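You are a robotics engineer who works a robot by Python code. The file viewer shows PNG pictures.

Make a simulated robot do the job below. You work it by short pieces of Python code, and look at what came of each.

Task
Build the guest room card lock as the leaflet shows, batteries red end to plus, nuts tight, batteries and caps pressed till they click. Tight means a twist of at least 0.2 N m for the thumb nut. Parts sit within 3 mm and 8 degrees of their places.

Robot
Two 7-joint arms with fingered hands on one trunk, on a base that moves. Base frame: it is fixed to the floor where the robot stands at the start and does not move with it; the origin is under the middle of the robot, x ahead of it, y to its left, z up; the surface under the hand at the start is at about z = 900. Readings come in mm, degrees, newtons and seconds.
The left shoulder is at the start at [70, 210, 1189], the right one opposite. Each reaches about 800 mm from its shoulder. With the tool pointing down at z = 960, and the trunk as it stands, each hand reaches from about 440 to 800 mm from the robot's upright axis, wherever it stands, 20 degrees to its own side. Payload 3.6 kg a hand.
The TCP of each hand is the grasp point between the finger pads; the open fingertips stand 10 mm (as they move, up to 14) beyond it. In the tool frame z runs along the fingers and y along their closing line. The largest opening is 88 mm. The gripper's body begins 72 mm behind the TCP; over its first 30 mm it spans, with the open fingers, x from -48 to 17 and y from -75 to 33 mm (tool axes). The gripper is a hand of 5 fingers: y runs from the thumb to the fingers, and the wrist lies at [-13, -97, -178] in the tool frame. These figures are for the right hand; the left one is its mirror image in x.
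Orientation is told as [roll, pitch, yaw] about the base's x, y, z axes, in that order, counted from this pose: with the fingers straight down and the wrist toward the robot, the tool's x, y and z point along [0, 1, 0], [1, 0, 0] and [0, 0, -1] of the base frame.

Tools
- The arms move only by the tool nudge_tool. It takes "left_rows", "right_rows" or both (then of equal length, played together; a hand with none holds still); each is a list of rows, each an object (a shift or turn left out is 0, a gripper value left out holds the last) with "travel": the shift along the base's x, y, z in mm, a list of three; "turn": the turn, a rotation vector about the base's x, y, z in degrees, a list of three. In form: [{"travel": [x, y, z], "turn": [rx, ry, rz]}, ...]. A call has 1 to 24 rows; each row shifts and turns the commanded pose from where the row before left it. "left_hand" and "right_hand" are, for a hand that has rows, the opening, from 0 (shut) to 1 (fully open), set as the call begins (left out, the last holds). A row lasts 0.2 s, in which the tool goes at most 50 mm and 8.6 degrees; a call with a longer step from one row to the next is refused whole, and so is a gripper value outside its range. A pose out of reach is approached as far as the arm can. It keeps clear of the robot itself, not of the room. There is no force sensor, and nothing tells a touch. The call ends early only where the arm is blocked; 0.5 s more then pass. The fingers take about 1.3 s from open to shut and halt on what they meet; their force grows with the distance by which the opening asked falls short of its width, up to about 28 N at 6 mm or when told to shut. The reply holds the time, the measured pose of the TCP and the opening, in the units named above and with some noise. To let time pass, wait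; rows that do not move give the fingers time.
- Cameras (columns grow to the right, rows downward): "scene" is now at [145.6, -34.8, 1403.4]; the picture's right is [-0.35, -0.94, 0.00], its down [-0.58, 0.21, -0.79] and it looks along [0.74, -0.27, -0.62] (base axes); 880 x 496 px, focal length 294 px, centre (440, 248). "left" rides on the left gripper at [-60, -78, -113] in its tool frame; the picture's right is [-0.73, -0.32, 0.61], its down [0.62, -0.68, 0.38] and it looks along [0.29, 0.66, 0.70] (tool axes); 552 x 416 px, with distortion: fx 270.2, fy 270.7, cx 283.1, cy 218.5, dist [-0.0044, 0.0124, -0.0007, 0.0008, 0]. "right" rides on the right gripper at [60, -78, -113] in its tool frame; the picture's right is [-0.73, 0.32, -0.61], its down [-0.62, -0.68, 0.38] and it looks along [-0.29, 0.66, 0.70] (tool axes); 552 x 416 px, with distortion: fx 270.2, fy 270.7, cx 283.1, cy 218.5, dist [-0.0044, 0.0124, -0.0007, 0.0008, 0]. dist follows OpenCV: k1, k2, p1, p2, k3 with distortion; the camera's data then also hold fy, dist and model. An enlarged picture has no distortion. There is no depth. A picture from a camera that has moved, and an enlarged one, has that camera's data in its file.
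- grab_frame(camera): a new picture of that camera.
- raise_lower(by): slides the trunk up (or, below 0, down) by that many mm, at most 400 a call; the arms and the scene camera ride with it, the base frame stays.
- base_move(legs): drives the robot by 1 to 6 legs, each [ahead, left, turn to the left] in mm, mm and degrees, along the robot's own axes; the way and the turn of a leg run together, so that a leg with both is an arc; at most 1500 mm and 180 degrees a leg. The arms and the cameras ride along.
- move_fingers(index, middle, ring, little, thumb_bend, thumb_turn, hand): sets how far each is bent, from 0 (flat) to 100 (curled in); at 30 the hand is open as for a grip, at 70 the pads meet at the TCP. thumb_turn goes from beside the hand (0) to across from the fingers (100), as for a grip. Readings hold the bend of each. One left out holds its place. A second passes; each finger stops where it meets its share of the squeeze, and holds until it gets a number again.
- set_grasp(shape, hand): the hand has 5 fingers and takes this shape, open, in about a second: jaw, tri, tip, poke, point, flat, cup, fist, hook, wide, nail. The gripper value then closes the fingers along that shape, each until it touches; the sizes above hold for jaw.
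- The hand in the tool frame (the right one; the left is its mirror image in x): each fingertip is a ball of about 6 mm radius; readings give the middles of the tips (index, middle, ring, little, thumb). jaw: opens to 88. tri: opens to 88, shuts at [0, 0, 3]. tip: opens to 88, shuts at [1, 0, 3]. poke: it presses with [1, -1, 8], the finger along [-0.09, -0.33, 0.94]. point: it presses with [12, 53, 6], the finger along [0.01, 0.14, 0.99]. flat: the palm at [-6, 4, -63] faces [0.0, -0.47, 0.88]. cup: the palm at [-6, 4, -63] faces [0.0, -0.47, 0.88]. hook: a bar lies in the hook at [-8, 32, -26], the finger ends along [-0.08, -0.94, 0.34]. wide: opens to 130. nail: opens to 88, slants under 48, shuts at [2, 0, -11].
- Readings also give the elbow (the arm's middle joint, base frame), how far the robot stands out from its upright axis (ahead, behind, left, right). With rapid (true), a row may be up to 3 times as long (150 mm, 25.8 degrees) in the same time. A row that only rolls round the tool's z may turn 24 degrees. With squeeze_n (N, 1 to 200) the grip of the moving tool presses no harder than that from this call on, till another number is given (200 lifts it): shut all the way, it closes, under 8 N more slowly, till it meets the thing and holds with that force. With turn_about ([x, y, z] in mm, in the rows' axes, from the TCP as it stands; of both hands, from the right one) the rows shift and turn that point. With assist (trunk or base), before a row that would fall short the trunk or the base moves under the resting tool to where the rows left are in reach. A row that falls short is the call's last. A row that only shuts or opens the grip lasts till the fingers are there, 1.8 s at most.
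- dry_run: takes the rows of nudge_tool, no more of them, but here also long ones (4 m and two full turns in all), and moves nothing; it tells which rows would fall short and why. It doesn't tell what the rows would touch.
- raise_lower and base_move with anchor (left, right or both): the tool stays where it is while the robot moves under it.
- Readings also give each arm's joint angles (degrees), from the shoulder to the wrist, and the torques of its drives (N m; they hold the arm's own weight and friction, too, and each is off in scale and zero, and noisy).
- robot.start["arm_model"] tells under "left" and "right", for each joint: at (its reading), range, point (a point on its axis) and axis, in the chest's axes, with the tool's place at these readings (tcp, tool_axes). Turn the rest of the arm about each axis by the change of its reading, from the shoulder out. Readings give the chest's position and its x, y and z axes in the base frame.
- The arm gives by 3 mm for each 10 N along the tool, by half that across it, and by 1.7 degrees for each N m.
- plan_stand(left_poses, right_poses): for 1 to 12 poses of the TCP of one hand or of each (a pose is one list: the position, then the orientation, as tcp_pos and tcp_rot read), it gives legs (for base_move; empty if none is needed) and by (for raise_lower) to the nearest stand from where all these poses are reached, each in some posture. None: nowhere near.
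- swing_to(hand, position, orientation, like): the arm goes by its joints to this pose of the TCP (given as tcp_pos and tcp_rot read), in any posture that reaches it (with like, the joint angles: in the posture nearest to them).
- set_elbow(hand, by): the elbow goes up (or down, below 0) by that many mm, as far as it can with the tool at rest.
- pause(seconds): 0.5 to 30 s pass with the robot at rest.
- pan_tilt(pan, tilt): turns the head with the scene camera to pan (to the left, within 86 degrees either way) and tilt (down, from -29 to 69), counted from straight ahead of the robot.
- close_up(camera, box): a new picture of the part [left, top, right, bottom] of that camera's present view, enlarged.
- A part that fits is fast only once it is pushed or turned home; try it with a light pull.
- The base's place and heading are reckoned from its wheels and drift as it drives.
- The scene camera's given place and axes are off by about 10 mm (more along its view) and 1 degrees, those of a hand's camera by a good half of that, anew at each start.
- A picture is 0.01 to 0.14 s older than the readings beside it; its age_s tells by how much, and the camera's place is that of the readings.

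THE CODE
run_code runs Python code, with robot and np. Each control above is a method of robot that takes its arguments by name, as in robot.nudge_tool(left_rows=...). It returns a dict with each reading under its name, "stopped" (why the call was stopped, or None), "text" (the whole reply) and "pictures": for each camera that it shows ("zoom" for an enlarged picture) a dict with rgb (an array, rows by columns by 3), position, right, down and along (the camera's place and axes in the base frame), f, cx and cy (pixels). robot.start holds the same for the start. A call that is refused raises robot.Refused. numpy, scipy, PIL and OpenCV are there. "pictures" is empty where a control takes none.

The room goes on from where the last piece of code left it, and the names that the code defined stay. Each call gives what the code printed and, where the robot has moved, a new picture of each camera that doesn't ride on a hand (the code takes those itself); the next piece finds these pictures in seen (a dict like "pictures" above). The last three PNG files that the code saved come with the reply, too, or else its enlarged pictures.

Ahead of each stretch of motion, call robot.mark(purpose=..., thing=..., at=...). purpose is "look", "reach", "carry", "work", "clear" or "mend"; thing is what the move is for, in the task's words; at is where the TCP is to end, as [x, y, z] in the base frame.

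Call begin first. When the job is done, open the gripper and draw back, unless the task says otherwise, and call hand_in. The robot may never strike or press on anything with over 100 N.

Request:
begin()

```text
The code runs in /workdir/runs/start0.
clock: 0.0
left_tcp_pos: [549.7, 180.1, 1110.2]
left_tcp_rot: [0.0, 0.2, 0.1]
left_gripper_width: 87.6
left_shape: jaw
left_bend: [30.0, 30.0, 30.0, 30.0, 30.0, 97.0]
left_fingertips: [[-4.8, 48.7, 2.0], [8.8, 50.2, 3.0], [23.3, 50.2, -0.2], [35.3, 47.7, -15.9], [-0.6, -50.2, 0.9]]
left_joint angles: [103.0, 50.4, -87.8, 109.3, 69.9, -79.8, 60.4]
left_joint torques: [11.46, -2.76, 4.27, -0.37, -0.4, 0.31, 0.25]
left_elbow: [282.6, 426.3, 1238.5]
right_tcp_pos: [485.1, -318.3, 1091.1]
right_tcp_rot: [0.0, 0.1, 0.0]
right_gripper_width: 87.7
right_shape: jaw
right_bend: [30.0, 30.0, 30.0, 30.0, 30.0, 97.0]
right_fingertips: [[4.9, 49.3, 1.4], [-9.3, 50.1, 3.2], [-23.1, 50.0, -0.3], [-36.0, 47.9, -16.5], [-0.7, -49.6, 0.6]]
right_joint angles: [-14.8, 119.7, 15.5, 120.7, 86.0, -46.8, 49.8]
right_joint torques: [10.79, 10.25, 6.97, -2.31, -0.31, 0.42, 0.06]
right_elbow: [138.4, -473.1, 1334.3]
trunk travel left (down, up): [-725.0, 215.0]
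robot x, y, heading: [1.9, 3.2, 0.0]
stands out: [614.0, 267.0, 493.0, 552.0]
chest position: [2.8, -0.8, 1189.3]
chest axes: [[1.0, 0.0, -0.0025], [0.0, 1.0, 0.0004], [0.0025, -0.0004, 1.0]]
head pan, tilt: [-20.4, 38.0]
at 0 s; pictures: scene
```

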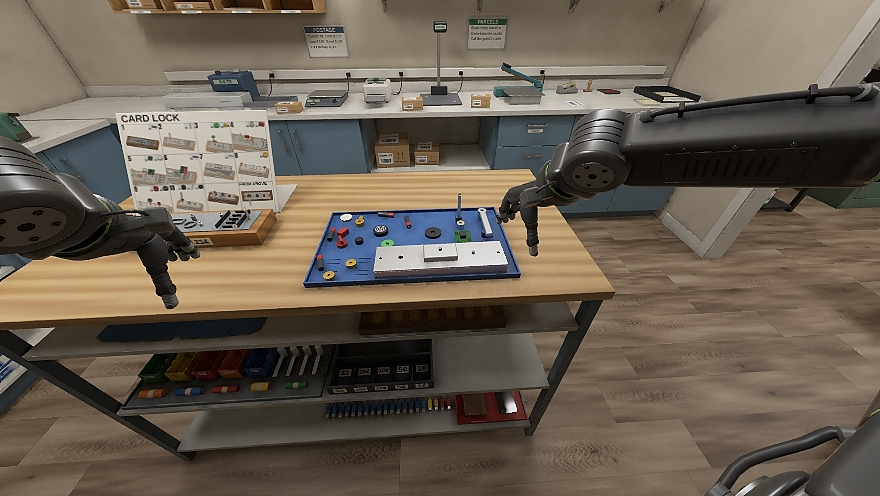

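```python
from PIL import Image
import json
def save(p,name):
    Image.fromarray(np.asarray(p['rgb']).astype(np.uint8)).save(name)
print(robot.start.keys())
r=robot.close_up(camera="scene", box=[110,100,290,225]); print(r['text']); save(r['pictures']['zoom'],'leaf.png')
r=robot.close_up(camera="scene", box=[295,180,535,300]); save(r['pictures']['zoom'],'tray.png')
print({k:v for k,v in r['pictures']['zoom'].items() if k!='rgb'}, r['pictures']['zoom']['rgb'].shape)
print(robot.start['arm_model'])
```

```text
dict_keys(['stopped', 'text', 'clock', 'left_tcp_pos', 'left_tcp_rot', 'left_gripper_width', 'left_shape', 'left_bend', 'left_fingertips', 'left_joint angles', 'left_joint torques', 'left_elbow', 'right_tcp_pos', 'right_tcp_rot', 'right_gripper_width', 'right_shape', 'right_bend', 'right_fingertips', 'right_joint angles', 'right_joint torques', 'right_elbow', 'trunk travel left (down, up)', 'robot x, y, heading', 'stands out', 'chest position', 'chest axes', 'head pan, tilt', 'pictures', 'arm_model'])
3.97 times; it has an f, cx and cy of its own
{'position': array([ 145.6,  -34.8, 1403.4]), 'right': array([-3.483e-01, -9.374e-01,  5.000e-04]), 'down': array([-0.5795,  0.2149, -0.7862]), 'along': array([ 0.7368, -0.2741, -0.618 ]), 'f': 1078.0, 'cx': 531.7, 'cy': 277.3, 'age_s': 0.026} (496, 880, 3)
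{'left': {'at': [103.0, 50.44, -87.79, 109.29, 69.94, -79.77, 60.37], 'range': [[-66.0, 170.0], [-23.0, 147.0], [-147.0, 147.0], [2.0, 144.0], [-164.0, 164.0], [-81.0, 81.0], [-172.0, 172.0]], 'point': [[67.1, 142.8, 0.3], [67.1, 210.8, 0.2], [124.1, 281.7, 13.5], [278.9, 428.8, 50.8], [349.2, 364.1, 71.1], [447.2, 194.8, 101.4], [480.5, 194.7, 57.6]], 'axis': [[0.0, -1.0, 0.0004], [-0.2274, 0.0004, 0.9738], [-0.6202, -0.771, -0.1445], [0.2562, -0.0249, -0.9663], [-0.4949, 0.8553, -0.1533], [-0.6921, -0.4947, -0.5256], [-0.605, 0.0003, 0.7962]], 'slides': [False, False, False, False, False, False, False], 'tcp': [544.8, 182.1, -76.0], 'tool_axes': [[-0.0001, 1.0, -0.0005], [1.0, 0.0001, 0.004], [0.004, -0.0005, -1.0]]}, 'right': {'at': [-14.79, 119.7, 15.52, 120.71, 86.04, -46.79, 49.85], 'range': [[-66.0, 170.0], [-23.0, 147.0], [-147.0, 147.0], [2.0, 144.0], [-164.0, 164.0], [-81.0, 81.0], [-172.0, 172.0]], 'point': [[67.1, -141.9, 0.4], [67.1, -209.8, 0.4], [78.6, -289.7, 44.5], [134.3, -472.4, 147.0], [225.6, -440.2, 134.4], [381.7, -329.8, 82.7], [415.0, -329.8, 38.9]], 'axis': [[0.0, -1.0, 0.0004], [-0.9675, 0.0001, 0.2529], [0.1253, -0.8685, 0.4796], [-0.0472, 0.4777, 0.8773], [0.7881, 0.5575, -0.2611], [0.609, -0.6444, 0.4624], [0.6048, 0.0002, -0.7964]], 'slides': [False, False, False, False, False, False, False], 'tcp': [479.2, -317.2, -94.8], 'tool_axes': [[-0.0005, 1.0, -0.0002], [1.0, 0.0005, 0.0037], [0.0037, -0.0002, -1.0]]}}
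at 0 s; pictures: leaf.png, tray.png
```

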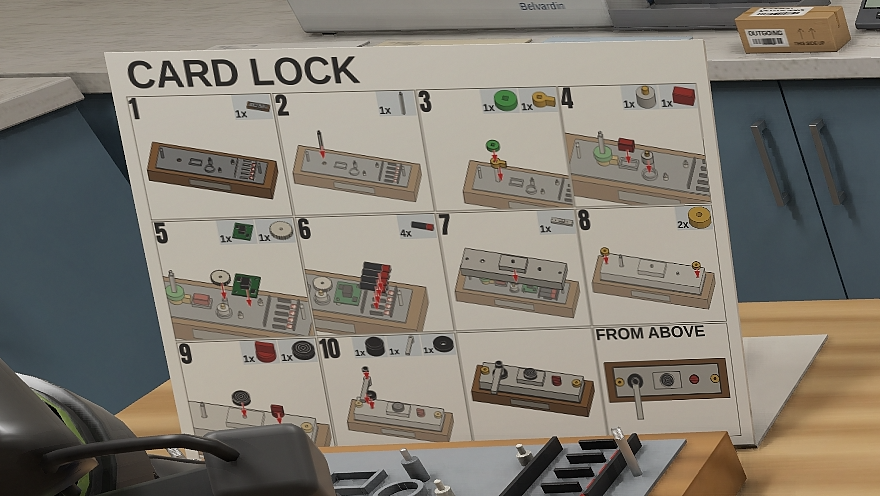

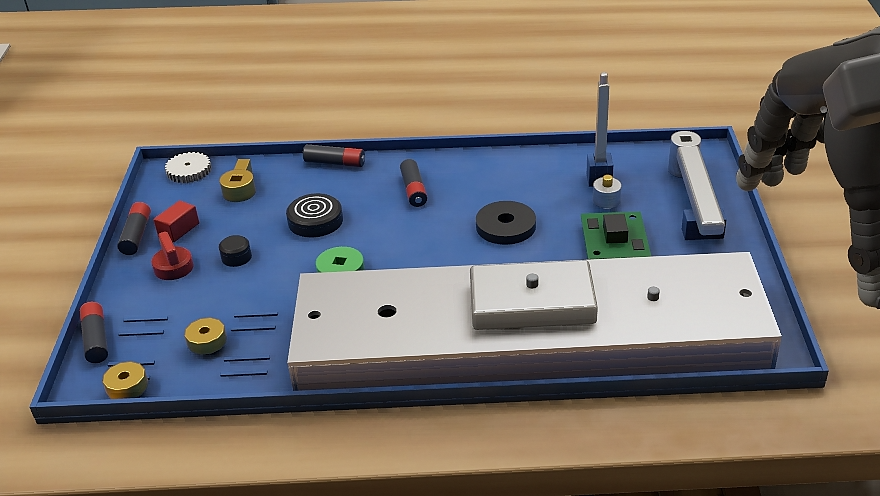

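```python
def zoom(cam,box,name=None):
    r=robot.close_up(camera=cam, box=list(box)); p=r['pictures']['zoom']
    if name: save(p,name)
    return p
z1=zoom('scene',[116,118,202,166],'a.png')
z2=zoom('scene',[192,118,278,166],'b.png')
z3=zoom('scene',[120,150,206,198],'c.png')
print(z1['f'],z1['rgb'].shape)
```

```text
3008.5 (496, 880, 3)
at 0 s; pictures: a.png, b.png, c.png
```

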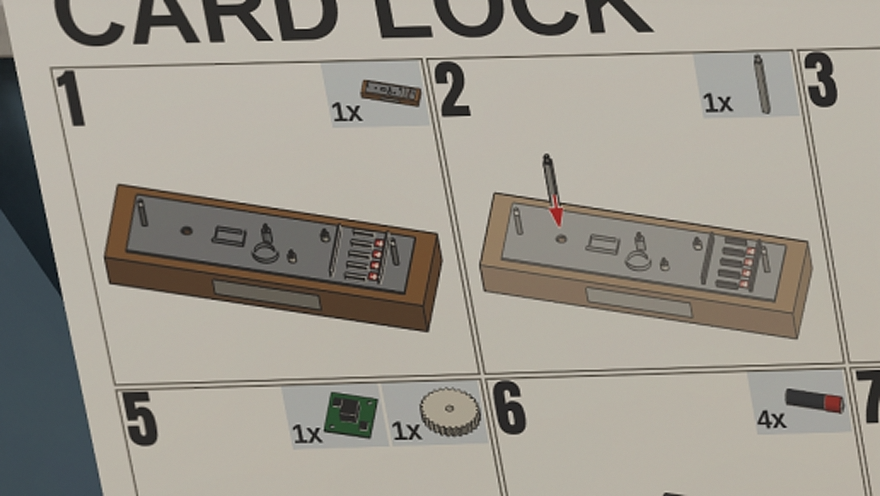

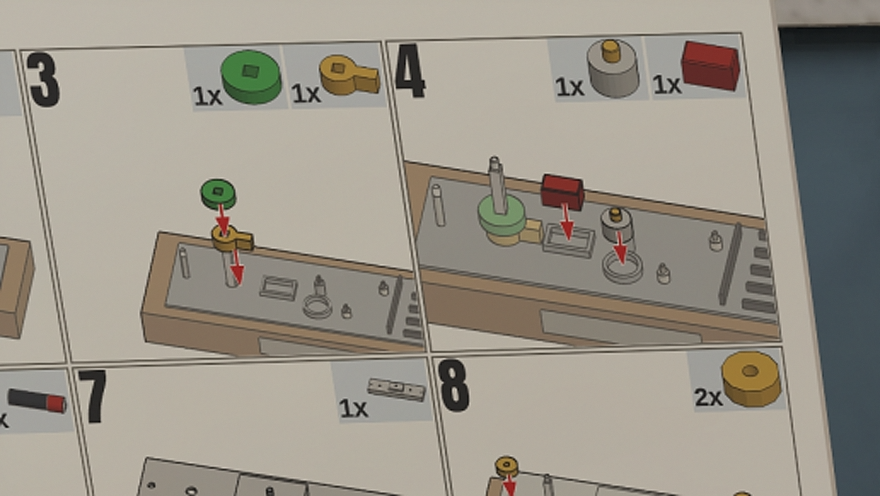

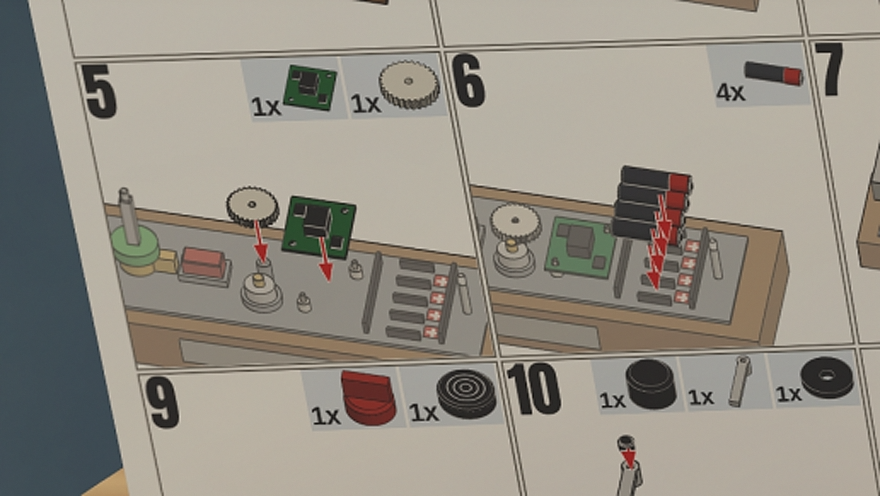

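```python
z1=zoom('scene',[192,150,278,198],'a.png')
z2=zoom('scene',[126,178,212,226],'b.png')
z3=zoom('scene',[192,178,278,226],'c.png')
```

```text
at 0 s; pictures: a.png, b.png, c.png
```

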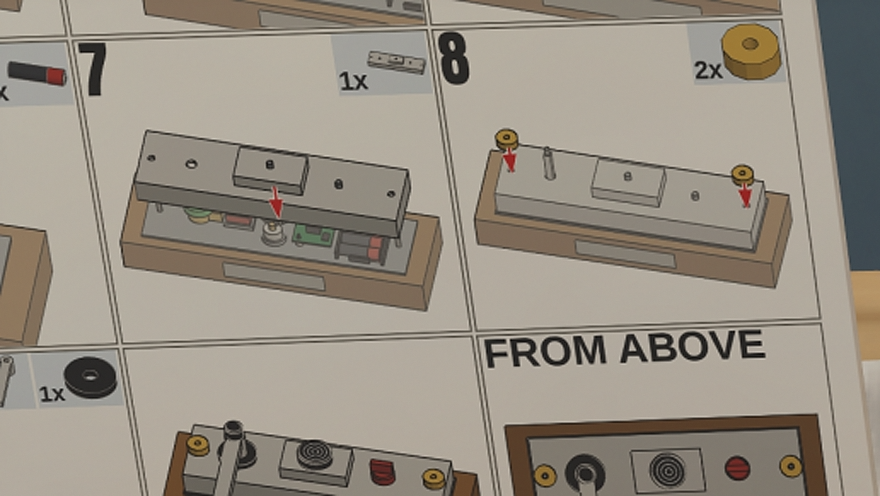

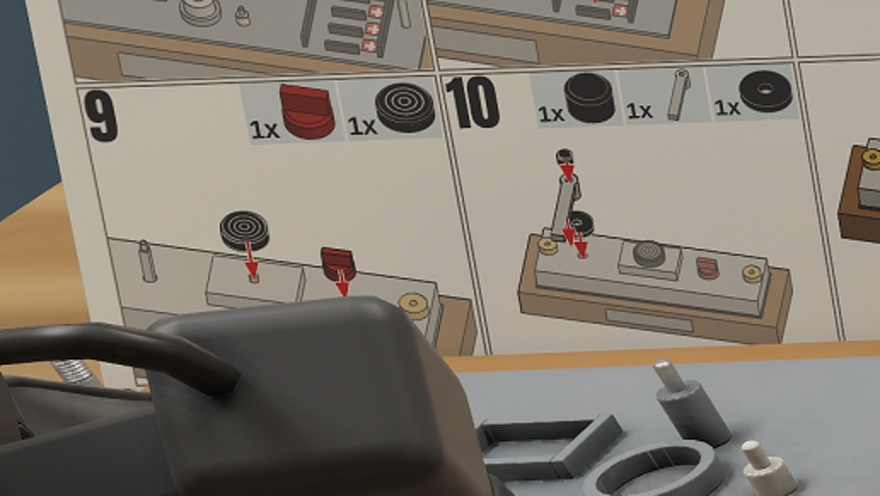

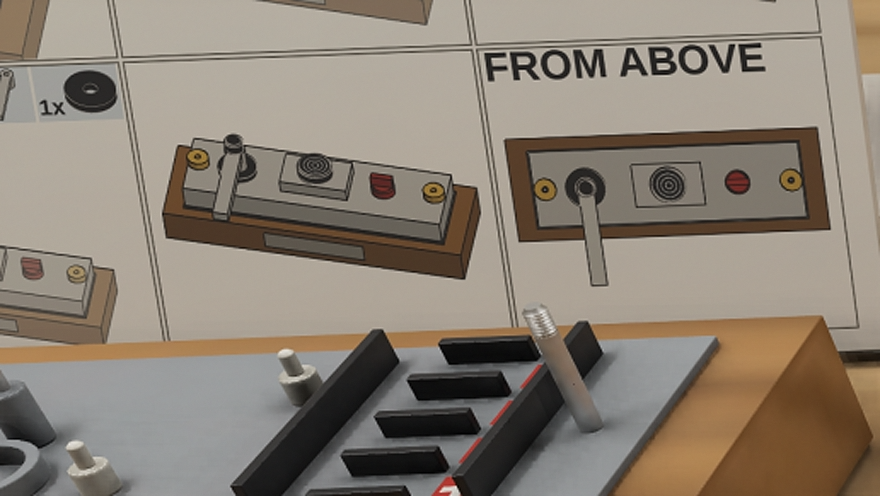

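```python
def grab(cam,name=None):
    r=robot.grab_frame(camera=cam); p=r['pictures'][cam]
    if name: save(p,name)
    return p
pl=grab('left','a.png'); pr=grab('right','b.png')
for p in (pl,pr): print({k:v for k,v in p.items() if k!='rgb'})
z=zoom('scene',[150,190,290,268],'c.png')
r=robot.grab_frame(camera='left'); print(r.keys()); print(r['text'])
```

```text
{'position': array([ 473.3,  121.2, 1225.4]), 'right': array([-0.3222, -0.7254, -0.6082]), 'down': array([-0.6824,  0.6232, -0.3819]), 'along': array([ 0.6561,  0.292 , -0.6959]), 'f': 270.2, 'cx': 283.1, 'cy': 218.5, 'fy': 270.7, 'dist': array([-0.0044,  0.0124, -0.0007,  0.0008,  0.    ]), 'model': 'radial', 'age_s': 0.027}
{'position': array([ 406.9, -257.4, 1204.5]), 'right': array([ 0.324 , -0.7266,  0.606 ]), 'down': array([-0.6818, -0.6234, -0.3828]), 'along': array([ 0.6558, -0.2891, -0.6973]), 'f': 270.2, 'cx': 283.1, 'cy': 218.5, 'fy': 270.7, 'dist': array([-0.0044,  0.0124, -0.0007,  0.0008,  0.    ]), 'model': 'radial', 'age_s': 0.04}
dict_keys(['stopped', 'text', 'taken', 'pictures'])
taken
at 0 s; pictures: a.png, b.png, c.png
```

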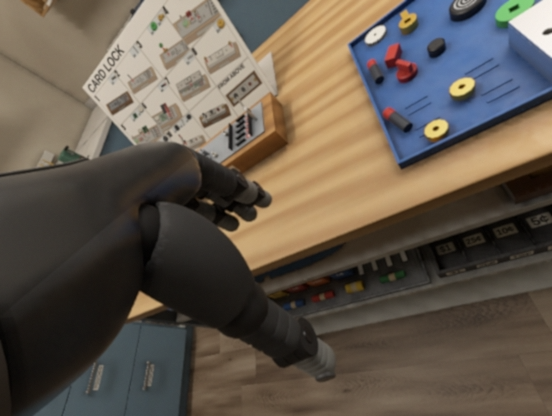

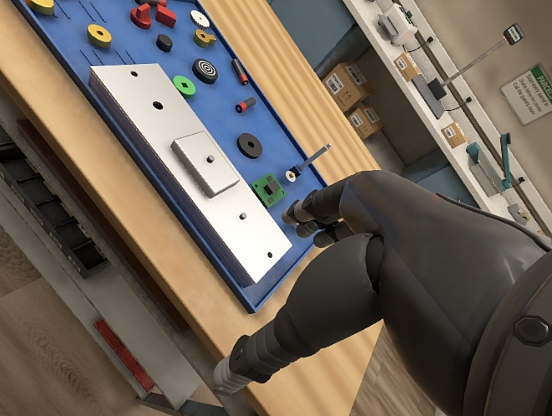

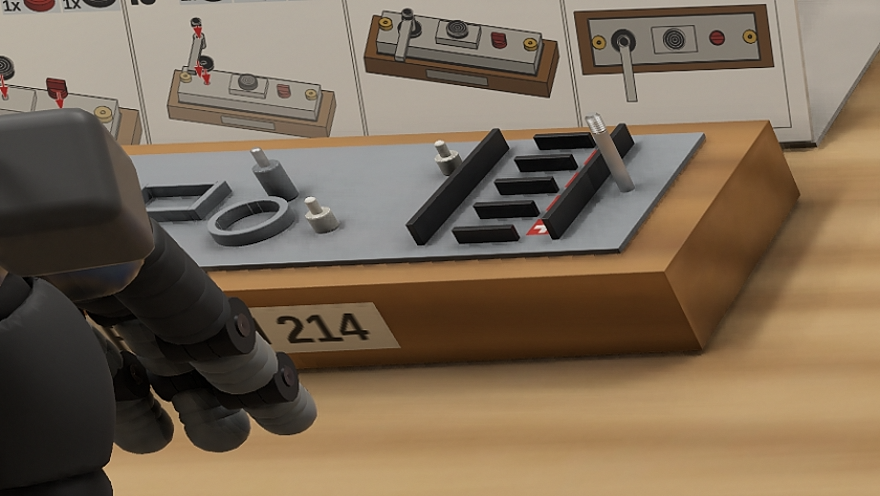

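```python
import cv2
from scipy.spatial.transform import Rotation as Rot
np.set_printoptions(precision=2,suppress=True,linewidth=150)
def camR(p): return np.array([p['right'],p['down'],p['along']],float).T
def ray(p,u,v):
    if 'dist' in p and p.get('dist') is not None:
        K=np.array([[p['f'],0,p['cx']],[0,p['fy'],p['cy']],[0,0,1]])
        x,y=cv2.undistortPoints(np.array([[[u,v]]],float),K,np.array(p['dist']))[0,0]
    else:
        x=(u-p['cx'])/p['f']; y=(v-p['cy'])/p.get('fy',p['f'])
    d=camR(p)@np.array([x,y,1.]); return np.array(p['position'],float), d/np.linalg.norm(d)
def onz(p,u,v,z):
    o,d=ray(p,u,v); return o+d*(z-o[2])/d[2]
def proj(p,X):
    X=np.atleast_2d(X); c=(X-np.array(p['position']))@camR(p)
    if 'dist' in p and p.get('dist') is not None:
        K=np.array([[p['f'],0,p['cx']],[0,p['fy'],p['cy']],[0,0,1]])
        return cv2.projectPoints(c,np.zeros(3),np.zeros(3),K,np.array(p['dist']))[0][:,0].squeeze()
    return np.stack([p['cx']+p['f']*c[:,0]/c[:,2],p['cy']+p.get('fy',p['f'])*c[:,1]/c[:,2]],1).squeeze()
def tri(obs):
    A=np.zeros((3,3));b=np.zeros(3);rs=[]
    for p,u,v in obs:
        o,d=ray(p,u,v);M=np.eye(3)-np.outer(d,d);A+=M;b+=M@o;rs.append((o,M))
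    X=np.linalg.solve(A,b); return X,[round(float(np.linalg.norm(M@(X-o))),2) for o,M in rs]
ps=robot.start['pictures']['scene']
for n,(u,v) in dict(trayNL=(304,287),trayNR=(521,276),trayFL=(332,213),trayFR=(494,207),tblNR=(614,292),tblNL=(0,322),tblFR=(533,170),baseNR=(261,245),leafR=(276,213)).items():
    print(n,onz(ps,u,v,900))
print(tri([(ps,329,275),(pl,436,129)]))
print(tri([(ps,351,263),(pl,462,87),(pr,99,33)]))
print(tri([(ps,380,229),(pl,466,3),(pr,205,69)]))
print(tri([(ps,433,232),(pr,250,145)]))
print(tri([(ps,346,217),(pl,375,34),(pr,200,18)]))
print(onz(z,667,272,940),onz(z,702,351,900),onz(z,768,122,940))
```

```text
trayNL [717.64  96.21 900.  ]
trayNR [ 571.18 -406.79  900.  ]
trayFL [1041.62    8.06  900.  ]
trayFR [ 892.02 -506.48  900.  ]
tblNR [ 449.5 -580.2  900. ]
tblNL [831.2  694.38 900.  ]
tblFR [1105.48 -806.81  900.  ]
baseNR [933.16 208.07 900.  ]
leafR [1105.11  179.37  900.  ]
(array([675.44,  28.4 , 957.63]), [2.65, 2.65])
(array([726.95, -32.62, 920.82]), [15.63, 7.89, 14.67])
(array([ 840.42, -129.2 ,  920.17]), [19.83, 7.22, 19.27])
(array([ 812.11, -268.58,  888.79]), [17.33, 17.33])
(array([953.26, -48.83, 914.22]), [20.45, 10.78, 18.8])
[935.32 206.72 940.  ] [930.51 206.09 900.  ] [1058.68  174.8   940.  ]
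at 0 s; pictures: none, as the robot has not moved
```

```python
import time
zA=zoom('scene',[315,208,405,258],'a.png')
zB=zoom('scene',[415,188,515,250],'b.png')
zC=zoom('scene',[305,242,395,292],'c.png')
```

```text
at 0 s; pictures: a.png, b.png, c.png
```

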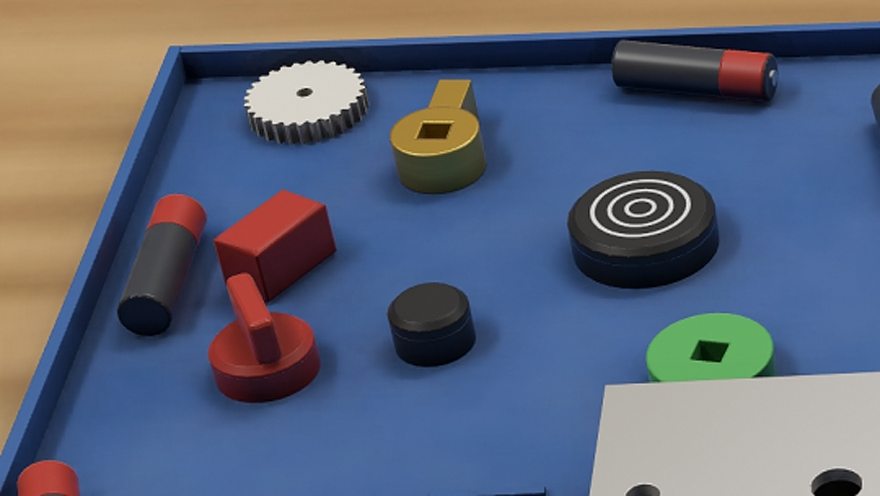

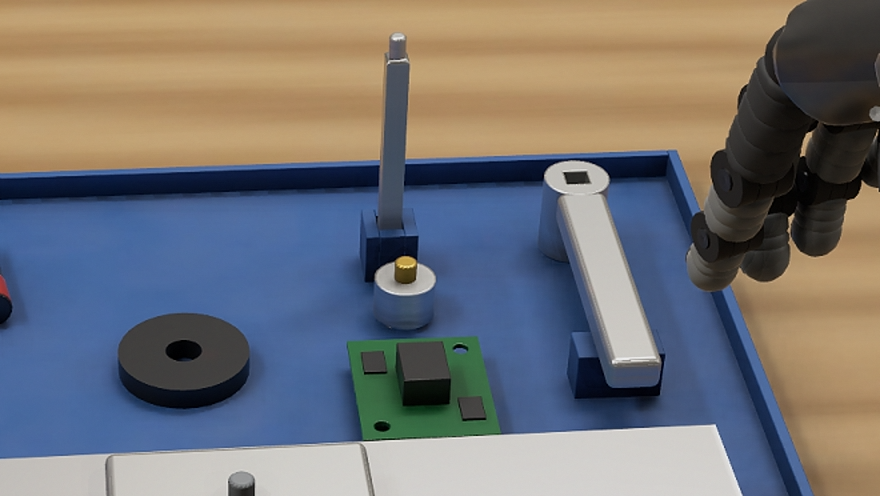

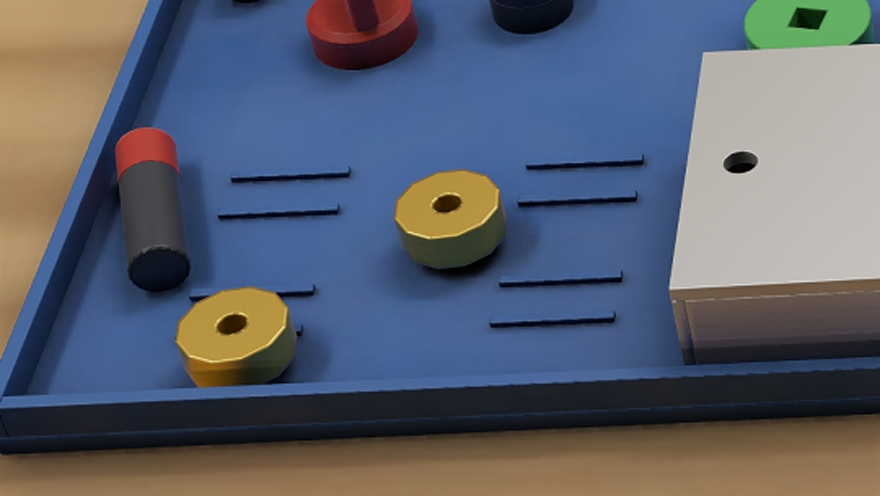

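```python
rA=zoom('right',[235,125,345,215],'a.png')
rB=zoom('right',[120,0,260,120],'b.png')
rC=zoom('right',[80,55,300,290],'c.png')
print(rA['rgb'].shape, rA['f'])
```

```text
(417, 552, 3) 1255.2
at 0 s; pictures: a.png, b.png, c.png
```

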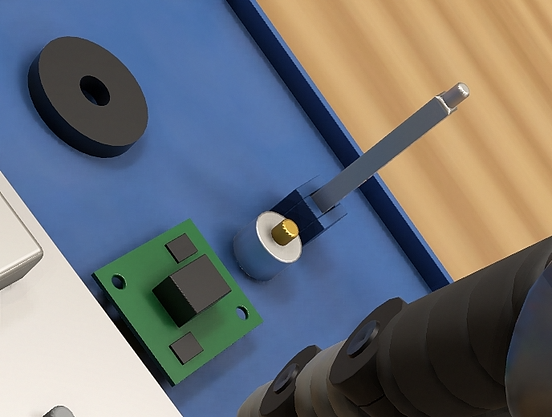

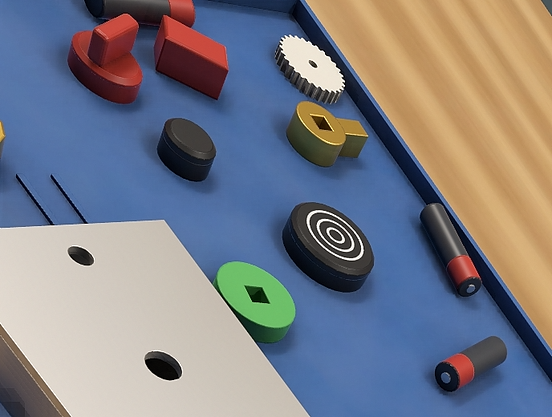

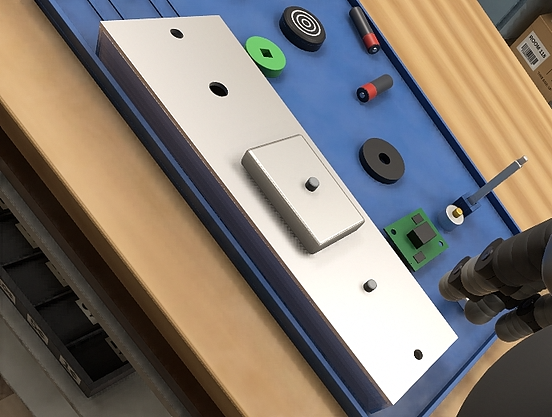

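```python
for i in range(4):
    a=grab('right'); b=grab('scene'); print(a['position'],np.round(a['along'],4).tolist(),b['position'],np.round(b['along'],4).tolist())
AM=robot.start['arm_model']
def fk(side,q):
    m=AM[side]; R=np.eye(3); t=np.zeros(3); pts=[]
    for i in range(7):
        ax=np.array(m['axis'][i]); ax/=np.linalg.norm(ax); p=np.array(m['point'][i])
        pts.append(R@p+t)
        Ri=Rot.from_rotvec(ax*np.radians(q[i]-m['at'][i])).as_matrix()
        t=t+R@(p-Ri@p); R=R@Ri
    return R@np.array(m['tcp'])+t, R@np.array(m['tool_axes']).T, np.array(pts)
R0=np.array([[0,1,0],[1,0,0],[0,0,-1.]]).T
def Rtool(rpy): return Rot.from_euler('xyz',rpy,degrees=True).as_matrix()@R0
def rpy_of(R): return Rot.from_matrix(R@R0.T).as_euler('xyz',degrees=True)
from scipy.optimize import least_squares
def ik(side,pos,R,q0=None,tries=3):
    m=AM[side]; lo,hi=np.array(m['range']).T; best=None
    rng=np.random.default_rng(0)
    for k in range(tries):
        q=np.array(m['at'] if q0 is None else q0,float) if k==0 else rng.uniform(lo+10,hi-10)
        q=np.clip(q,lo+3.1,hi-3.1)
        f=lambda q:(lambda a:np.r_[a[0]-pos,100*Rot.from_matrix(a[1]@R.T).as_rotvec()])(fk(side,q))
        s=least_squares(f,q,bounds=(lo+3,hi-3),max_nfev=40)
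        e=np.linalg.norm(s.fun)
        if best is None or e<best[0]: best=(e,s.x)
        if e<0.5: break
    return best
print(fk('right',AM['right']['at'])[0])
print(robot.dry_run(right_rows=[{"travel":[300,0,-150],"turn":[0,0,0]}])['text'])
print(robot.plan_stand(right_poses=[[860,-330,980,0,0,-17],[1070,450,1000,0,0,-17]]))
print(robot.plan_stand(right_poses=[[840,-130,920,0,0,-17],[950,-50,920,0,0,-17],[700,30,920,0,0,-17],[1070,450,1000,0,0,-17]]))
```

```text
[ 406.9 -257.4 1204.5] [0.6558, -0.2891, -0.6973] [ 145.6  -34.8 1403.4] [0.7368, -0.2741, -0.618]
[ 406.9 -257.4 1204.5] [0.6558, -0.2891, -0.6973] [ 145.6  -34.8 1403.4] [0.7368, -0.2741, -0.618]
[ 406.9 -257.4 1204.5] [0.6558, -0.2891, -0.6973] [ 145.6  -34.8 1403.4] [0.7368, -0.2741, -0.618]
[ 406.9 -257.4 1204.5] [0.6558, -0.2891, -0.6973] [ 145.6  -34.8 1403.4] [0.7368, -0.2741, -0.618]
[ 479.2 -317.2  -94.8]
right hand would fall short: row 1 (row 1: joint 1, 2 at its end (1 is at the shoulder); short by 104.0 mm and 0.0 degrees; no clear posture reaches the last pose from here; it does with the base 100.0 mm ahead and 0.0 to the left; with assist the robot looks for a place from which the rows are in reach)
right fingertips at the last pose, as now bent (base frame): [[832.0, -313.0, 940.0], [833.0, -327.0, 939.0], [833.0, -341.0, 942.0], [831.0, -354.0, 958.0], [733.0, -318.0, 941.0]]
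{'stopped': None, 'text': 'legs: [[375.0, 225.0, 0.0], [0.0, 0.0, 60.0]]\nby: 0.0', 'legs': [[375.0, 225.0, 0.0], [0.0, 0.0, 60.0]], 'by': 0.0, 'pictures': {}}
{'stopped': None, 'text': 'legs: [[450.0, 450.0, 0.0], [0.0, 0.0, 15.0]]\nby: 100.0', 'legs': [[450.0, 450.0, 0.0], [0.0, 0.0, 15.0]], 'by': 100.0, 'pictures': {}}
at 0 s; pictures: scene
```

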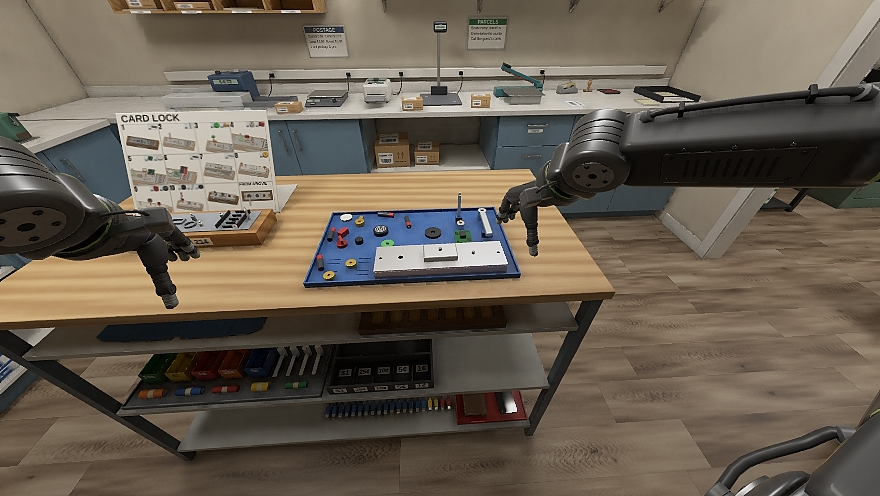

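```python
lA=zoom('left',[340,0,520,150],'a.png')
lB=zoom('left',[190,85,300,170],'b.png')
zD=zoom('scene',[360,220,530,300],'c.png')
```

```text
at 0 s; pictures: a.png, b.png, c.png
```

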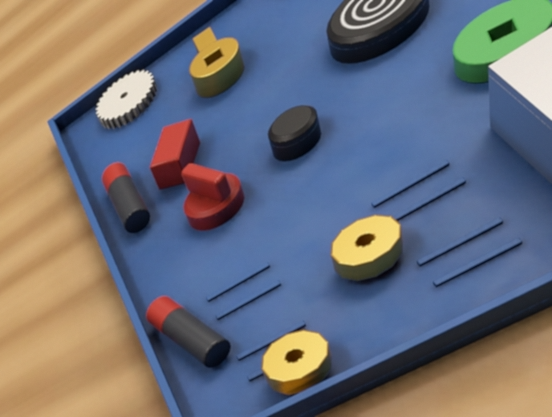

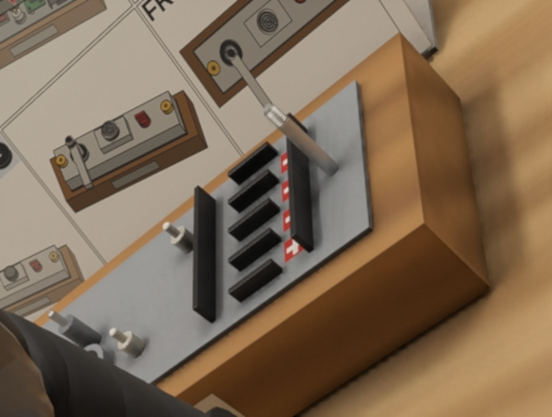

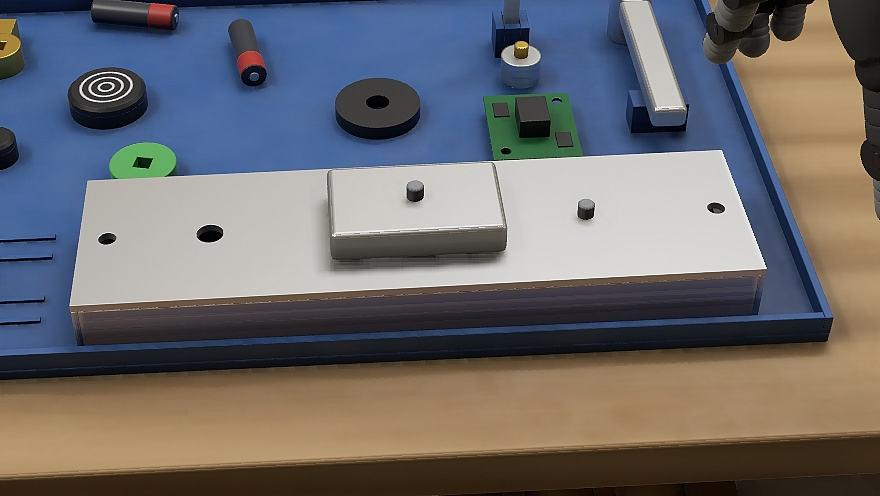

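```python
def corr(p,c):
    q=dict(p); R=camR(p); R2=R@Rot.from_rotvec(np.radians(c[3:6])).as_matrix()
    q['position']=np.array(p['position'])+R@c[:3]; q['right'],q['down'],q['along']=R2.T
    return q
O={}
def ob(n,*a): O.setdefault(n,[]).extend(a)
S,L,Rr='scene','left','right'
ob('gear',(S,zA,304,92),(Rr,rB,313,64),(L,lA,124,95))
ob('cam',(S,zA,434,131),(Rr,rB,321,123),(L,lA,213,58))
ob('reader',(S,zA,640,207),(Rr,rB,335,233))
ob('green',(S,zA,710,351),(Rr,rB,257,294),(L,lA,502,30))
ob('cap',(S,zA,429,304),(Rr,rB,188,136),(L,lA,293,123))
ob('cFL',(S,zA,605,385),(Rr,rB,163,221),(L,lA,489,66))
ob('ch1',(S,zC,740,161),(Rr,rB,80,256))
ob('ch2',(S,zD,209,233),(Rr,rB,163,365))
ob('ch3',(S,zD,716,208),(Rr,rC,418,354))
ob('cNL',(S,zD,70,305),(Rr,rC,99,22))
ob('cFR',(S,zD,722,151),(Rr,rC,458,336))
ob('cNR',(S,zD,766,268),(Rr,rC,389,404))
ob('rose',(S,zB,183,350),(Rr,rA,94,90))
ob('pinion',(S,zB,405,262),(Rr,rA,291,226))
ob('pcbh1',(S,zB,460,348),(Rr,rA,243,313))
ob('pcbh2',(S,zB,382,426),(Rr,rA,119,282))
ob('spin',(S,zB,398,37),(Rr,rA,464,88))
ob('nut1',(S,zC,446,203),(L,lA,365,240))
ob('nut2',(S,zC,231,323),(L,lA,294,356))
ob('trayFL',(S,zA,171,46),(L,lA,49,121))
ob('bNR',(S,z,667,272),(L,lB,423,223))
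ob('bNRb',(S,z,702,351),(L,lB,490,288))
ob('bFR',(S,z,768,122),(L,lB,400,33))
ob('pNR',(S,z,620,249),(L,lB,370,229))
ob('pFR',(S,z,704,134),(L,lB,357,82))
ob('studR',(S,z,594,117),(L,lB,269,109))
ob('pin1',(S,z,311,200),(L,lB,113,331))
ob('pin2',(S,z,440,143),(L,lB,166,225))
ob('gpost',(S,z,256,151),(L,lB,53,314))
names=list(O)
def ba0():
    X0=np.array([tri([(p,u,v) for c,p,u,v in O[n]])[0] for n in names])
    def f(x):
        C={S:x[:6],L:x[6:12],Rr:x[12:18]}; X=x[18:].reshape(-1,3); r=[]
        for n,Xi in zip(names,X):
            for c,p,u,v in O[n]: r+=list((proj(corr(p,C[c]),Xi)-[u,v])/1.5)
        r+=list(C[S]/[6,6,10,.6,.6,.6])+list(C[L]/[3.5,3.5,6,.35,.35,.35])+list(C[Rr]/[3.5,3.5,6,.35,.35,.35])
        return np.array(r)
    s=least_squares(f,np.r_[np.zeros(18),X0.ravel()]); return s
s=ba0(); print(s.x[:18].reshape(3,6), np.sqrt(np.mean(s.fun**2)))
P0=dict(zip(names,s.x[18:].reshape(-1,3)))
d=P0['ch1']-P0['ch3']; th=np.degrees(np.arctan2(d[1],d[0]))-90; print(th,np.linalg.norm(d))
T=Rot.from_euler('z',th,degrees=True).as_matrix()
for n in names: print(n,P0[n],T.T@P0[n])
CAL={S:s.x[:6],L:s.x[6:12],Rr:s.x[12:18]}
```

```text
[[ 4.52  4.26  6.58 -0.76  0.96  1.15]
 [ 2.47  4.43  5.54 -0.22  0.15  0.1 ]
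 [ 4.94 -4.54 -5.96  0.48  0.12  0.04]] 0.45230271595593075
-17.69826541658341 285.5660526345621
gear [949.67 -53.7  911.31] [921.05 237.54 911.31]
cam [901.64 -86.44 918.21] [885.24 191.75 918.21]
reader [ 838.55 -134.46  918.98] [839.74 126.82 918.98]
green [ 770.6  -137.57  914.74] [775.95 103.21 914.74]
cap [814.26 -69.8  918.98] [796.95 181.04 918.98]
cFL [ 740.43 -105.22  934.94] [737.37 124.86 934.94]
ch1 [ 694.46 -104.24  935.25] [693.28 111.81 935.25]
ch2 [ 680.62 -149.05  934.96] [693.72  64.91 934.96]
ch3 [ 607.64 -376.29  934.89] [ 693.28 -173.75  934.89]
cNL [655.51 -78.93 935.8 ] [648.48 124.08 935.8 ]
cFR [ 647.37 -403.22  932.9 ] [ 739.31 -187.33  932.9 ]
cNR [ 555.7  -369.69  942.42] [ 641.79 -183.26  942.42]
rose [ 777.62 -269.06  912.31] [822.61 -19.92 912.31]
pinion [ 781.26 -355.94  925.43] [ 852.49 -101.59  925.43]
pcbh1 [ 742.05 -359.74  912.09] [ 816.29 -117.13  912.09]
pcbh2 [ 709.96 -314.86  913.64] [772.08 -84.13 913.64]
spin [ 809.82 -363.37 1000.12] [ 881.96  -99.98 1000.12]
nut1 [724.17 -34.88 920.32] [700.5  186.92 920.32]
nut2 [699.07  18.91 921.09] [660.24 230.53 921.09]
trayFL [985.23 -18.39 915.59] [944.18 282.   915.59]
bNR [915.98 179.76 939.29] [817.98 449.71 939.29]
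bNRb [908.71 178.99 901.87] [811.29 446.77 901.87]
bFR [1024.45  143.43  943.28] [932.36 448.08 943.28]
pNR [934.13 197.66 943.25] [829.83 472.28 943.25]
pFR [1019.8   169.68  945.04] [919.95 471.67 945.04]
studR [982.07 197.56 982.31] [875.53 486.77 982.31]
pin1 [1004.92  318.52  955.81] [860.53 608.94 955.81]
pin2 [1031.91  273.01  958.12] [900.08 573.8  958.12]
gpost [1037.57  340.4   966.54] [884.98 639.71 966.54]
at 0 s; pictures: none, as the robot has not moved
```

```python
robot.mark(purpose="look",thing="the floor between the base and the table",at=[485,-318,1091])
r=robot.pan_tilt(pan=0,tilt=69); print(r['text'])
```

```text
clock: 1.4
left_tcp_pos: [550.0, 180.0, 1110.6]
left_tcp_rot: [0.0, 0.2, 0.1]
left_gripper_width: 87.6
left_shape: jaw
left_bend: [30.0, 30.0, 30.0, 30.0, 30.0, 97.0]
left_fingertips: [[-4.8, 48.7, 2.0], [8.8, 50.2, 3.0], [23.3, 50.2, -0.2], [35.3, 47.7, -15.9], [-0.6, -50.2, 0.9]]
left_joint angles: [103.0, 50.4, -87.8, 109.1, 70.0, -79.8, 60.3]
left_joint torques: [11.54, -2.88, 4.1, -0.34, -0.33, 0.28, 0.18]
left_elbow: [283.0, 426.4, 1237.6]
right_tcp_pos: [485.4, -318.4, 1091.4]
right_tcp_rot: [0.1, 0.1, 0.0]
right_gripper_width: 87.7
right_shape: jaw
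right_bend: [30.0, 30.0, 30.0, 30.0, 30.0, 97.0]
right_fingertips: [[4.9, 49.3, 1.4], [-9.3, 50.1, 3.2], [-23.1, 50.0, -0.3], [-36.0, 47.9, -16.5], [-0.7, -49.6, 0.6]]
right_joint angles: [-14.9, 119.8, 15.6, 120.6, 86.2, -46.8, 49.7]
right_joint torques: [10.85, 10.25, 6.75, -2.16, -0.33, 0.4, 0.06]
right_elbow: [138.4, -473.1, 1334.3]
trunk travel left (down, up): [-725.0, 215.0]
robot x, y, heading: [1.9, 3.2, 0.0]
stands out: [615.0, 267.0, 492.0, 552.0]
chest position: [2.8, -0.8, 1189.3]
chest axes: [[1.0, 0.0, -0.0025], [0.0, 1.0, 0.0004], [0.0025, -0.0004, 1.0]]
head pan, tilt: [0.0, 68.8]
at 1 s; pictures: scene
```

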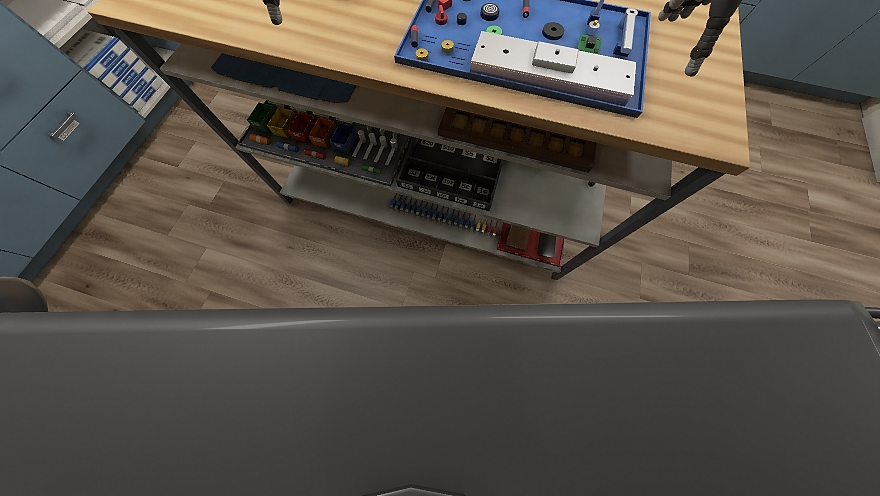

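```python
p=corr(seen['scene'],CAL['scene']); print(p['position'],p['along'])
for n,(u,v,zz) in dict(cab1=(30,280,0),cab2=(170,100,0),legL=(289,201,0),legR=(556,278,0),chest=(440,308,0),tNL=(88,22,900),tNR=(750,166,900)).items():
    X=onz(p,u,v,zz); print(n,X,T.T@X)
def reach(side,stand,pt,yaw,trunk=0,tilt=(0,0),tries=4):
    # stand=(u,v,heading in table frame); pt in table frame
    Rh=Rot.from_euler('z',stand[2],degrees=True).as_matrix()
    pos=Rh.T@(np.array(pt,float)-[stand[0],stand[1],1189.3+trunk])
    return ik(side,pos,Rh.T@Rtool([tilt[0],tilt[1],yaw]),tries=tries)
pts={'spinPick':([882,-100,985],0),'spinUp':([882,-100,1030],0),'lever':([860,-160,930],0),'pcb':([795,-100,915],0),'gear':([921,238,912],0),'nut2':([660,230,915],0),'cover':([693,-30,950],0),'spinPl':([875,726,1030],0),'nutL':([875,773,990],0),'batt':([875,520,955],0)}
t0=time.time()
for stand in [(290,500,0),(290,560,0),(310,450,20),(330,430,40)]:
  for tr in (0,-80):
    print(stand,tr,{k:round(reach('right',stand,v[0],v[1],tr,tries=2)[0]) for k,v in pts.items()})
print(time.time()-t0)
```

```text
[ 113.08   -5.11 1351.93] [ 0.35 -0.02 -0.94]
cab1 [ 495.57 1884.5     0.  ] [-100.78 1945.97    0.  ]
cab2 [1588.11 1556.75    0.  ] [1039.69 1965.86    0.  ]
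legL [888.97 747.24   0.  ] [619.73 982.13   0.  ]
legR [ 448.04 -574.72    0.  ] [ 601.55 -411.31    0.  ]
chest [320.36 -21.5    0.  ] [311.74  76.91   0.  ]
tNL [840.65 766.81 900.  ] [567.75 986.08 900.  ]
tNR [ 428.33 -589.17  900.  ] [ 587.17 -431.07  900.  ]
(290, 500, 0) 0 {'spinPick': 9, 'spinUp': 3, 'lever': 10, 'pcb': 0, 'gear': 0, 'nut2': 9, 'cover': 0, 'spinPl': 15, 'nutL': 36, 'batt': 0}
(290, 500, 0) -80 {'spinPick': 0, 'spinUp': 0, 'lever': 7, 'pcb': 0, 'gear': 0, 'nut2': 17, 'cover': 0, 'spinPl': 17, 'nutL': 35, 'batt': 0}
(290, 560, 0) 0 {'spinPick': 14, 'spinUp': 14, 'lever': 33, 'pcb': 0, 'gear': 8, 'nut2': 0, 'cover': 0, 'spinPl': 0, 'nutL': 9, 'batt': 0}
(290, 560, 0) -80 {'spinPick': 14, 'spinUp': 17, 'lever': 29, 'pcb': 0, 'gear': 0, 'nut2': 4, 'cover': 0, 'spinPl': 0, 'nutL': 10, 'batt': 0}
(310, 450, 20) 0 {'spinPick': 0, 'spinUp': 0, 'lever': 0, 'pcb': 0, 'gear': 0, 'nut2': 48, 'cover': 0, 'spinPl': 0, 'nutL': 0, 'batt': 0}
(310, 450, 20) -80 {'spinPick': 0, 'spinUp': 0, 'lever': 0, 'pcb': 0, 'gear': 0, 'nut2': 55, 'cover': 0, 'spinPl': 0, 'nutL': 0, 'batt': 0}
(330, 430, 40) 0 {'spinPick': 0, 'spinUp': 0, 'lever': 0, 'pcb': 0, 'gear': 0, 'nut2': 53, 'cover': 6, 'spinPl': 4, 'nutL': 0, 'batt': 0}
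(330, 430, 40) -80 {'spinPick': 0, 'spinUp': 0, 'lever': 0, 'pcb': 4, 'gear': 0, 'nut2': 66, 'cover': 3, 'spinPl': 0, 'nutL': 4, 'batt': 0}
13.712996006011963
at 1 s; pictures: none, as the robot has not moved
```

```python
robot.mark(purpose="look",thing="the front of the robot's base",at=[485,-318,1091])
r=robot.pan_tilt(pan=0,tilt=50); 
p=grab('scene'); print(p['position'])
```

```text
[ 140.2   -0.6 1384.2]
at 3 s; pictures: scene
```

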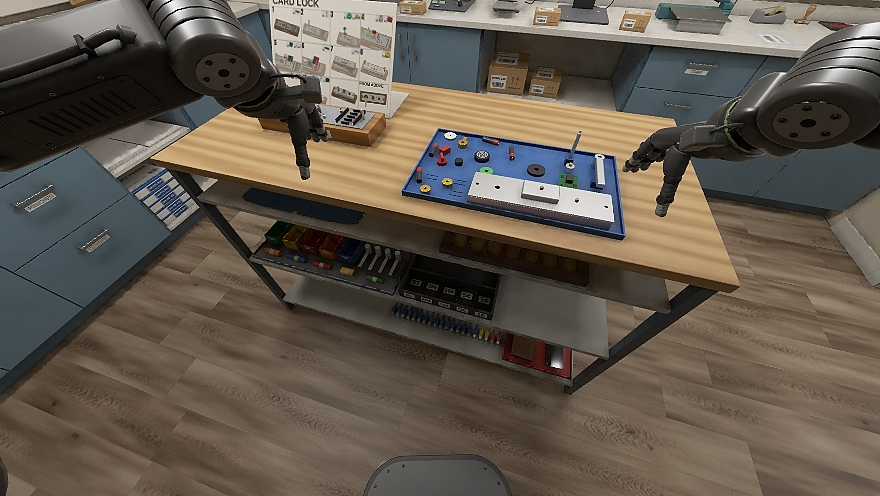

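```python
zb=zoom('scene',[340,400,540,496],'a.png')
pc=corr(p,CAL['scene'])
for h in (100,200,300,400):
    print(h,[onz(pc,u,v,h)[:2].round() for u,v in [(362,495),(378,470),(395,458),(440,455),(482,456),(497,468),(512,495)]])
for n,(u,v,zz) in dict(legL=(291,309,0),legR=(570,393,0),tNL=(151,158,900),tNR=(741,286,900)).items():
    X=onz(pc,u,v,zz); print(n,X,T.T@X)
```

```text
100 [array([129., 255.]), array([194., 209.]), array([227., 152.]), array([231.,  -7.]), array([ 224., -156.]), array([ 189., -204.]), array([ 116., -244.])]
200 [array([130., 235.]), array([190., 192.]), array([220., 140.]), array([224.,  -7.]), array([ 218., -144.]), array([ 185., -189.]), array([ 118., -225.])]
300 [array([131., 214.]), array([186., 175.]), array([213., 128.]), array([217.,  -7.]), array([ 211., -133.]), array([ 181., -173.]), array([ 120., -206.])]
400 [array([132., 194.]), array([182., 159.]), array([207., 115.]), array([210.,  -7.]), array([ 205., -121.]), array([ 178., -158.]), array([ 122., -187.])]
legL [876.93 745.72   0.  ] [608.72 977.02   0.  ]
legR [ 442.   -572.97    0.  ] [ 595.27 -411.48    0.  ]
tNL [874.55 781.1  900.  ] [ 595.7 1010.   900. ]
tNR [ 421.3  -581.77  900.  ] [ 578.22 -426.15  900.  ]
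at 3 s; pictures: a.png
```

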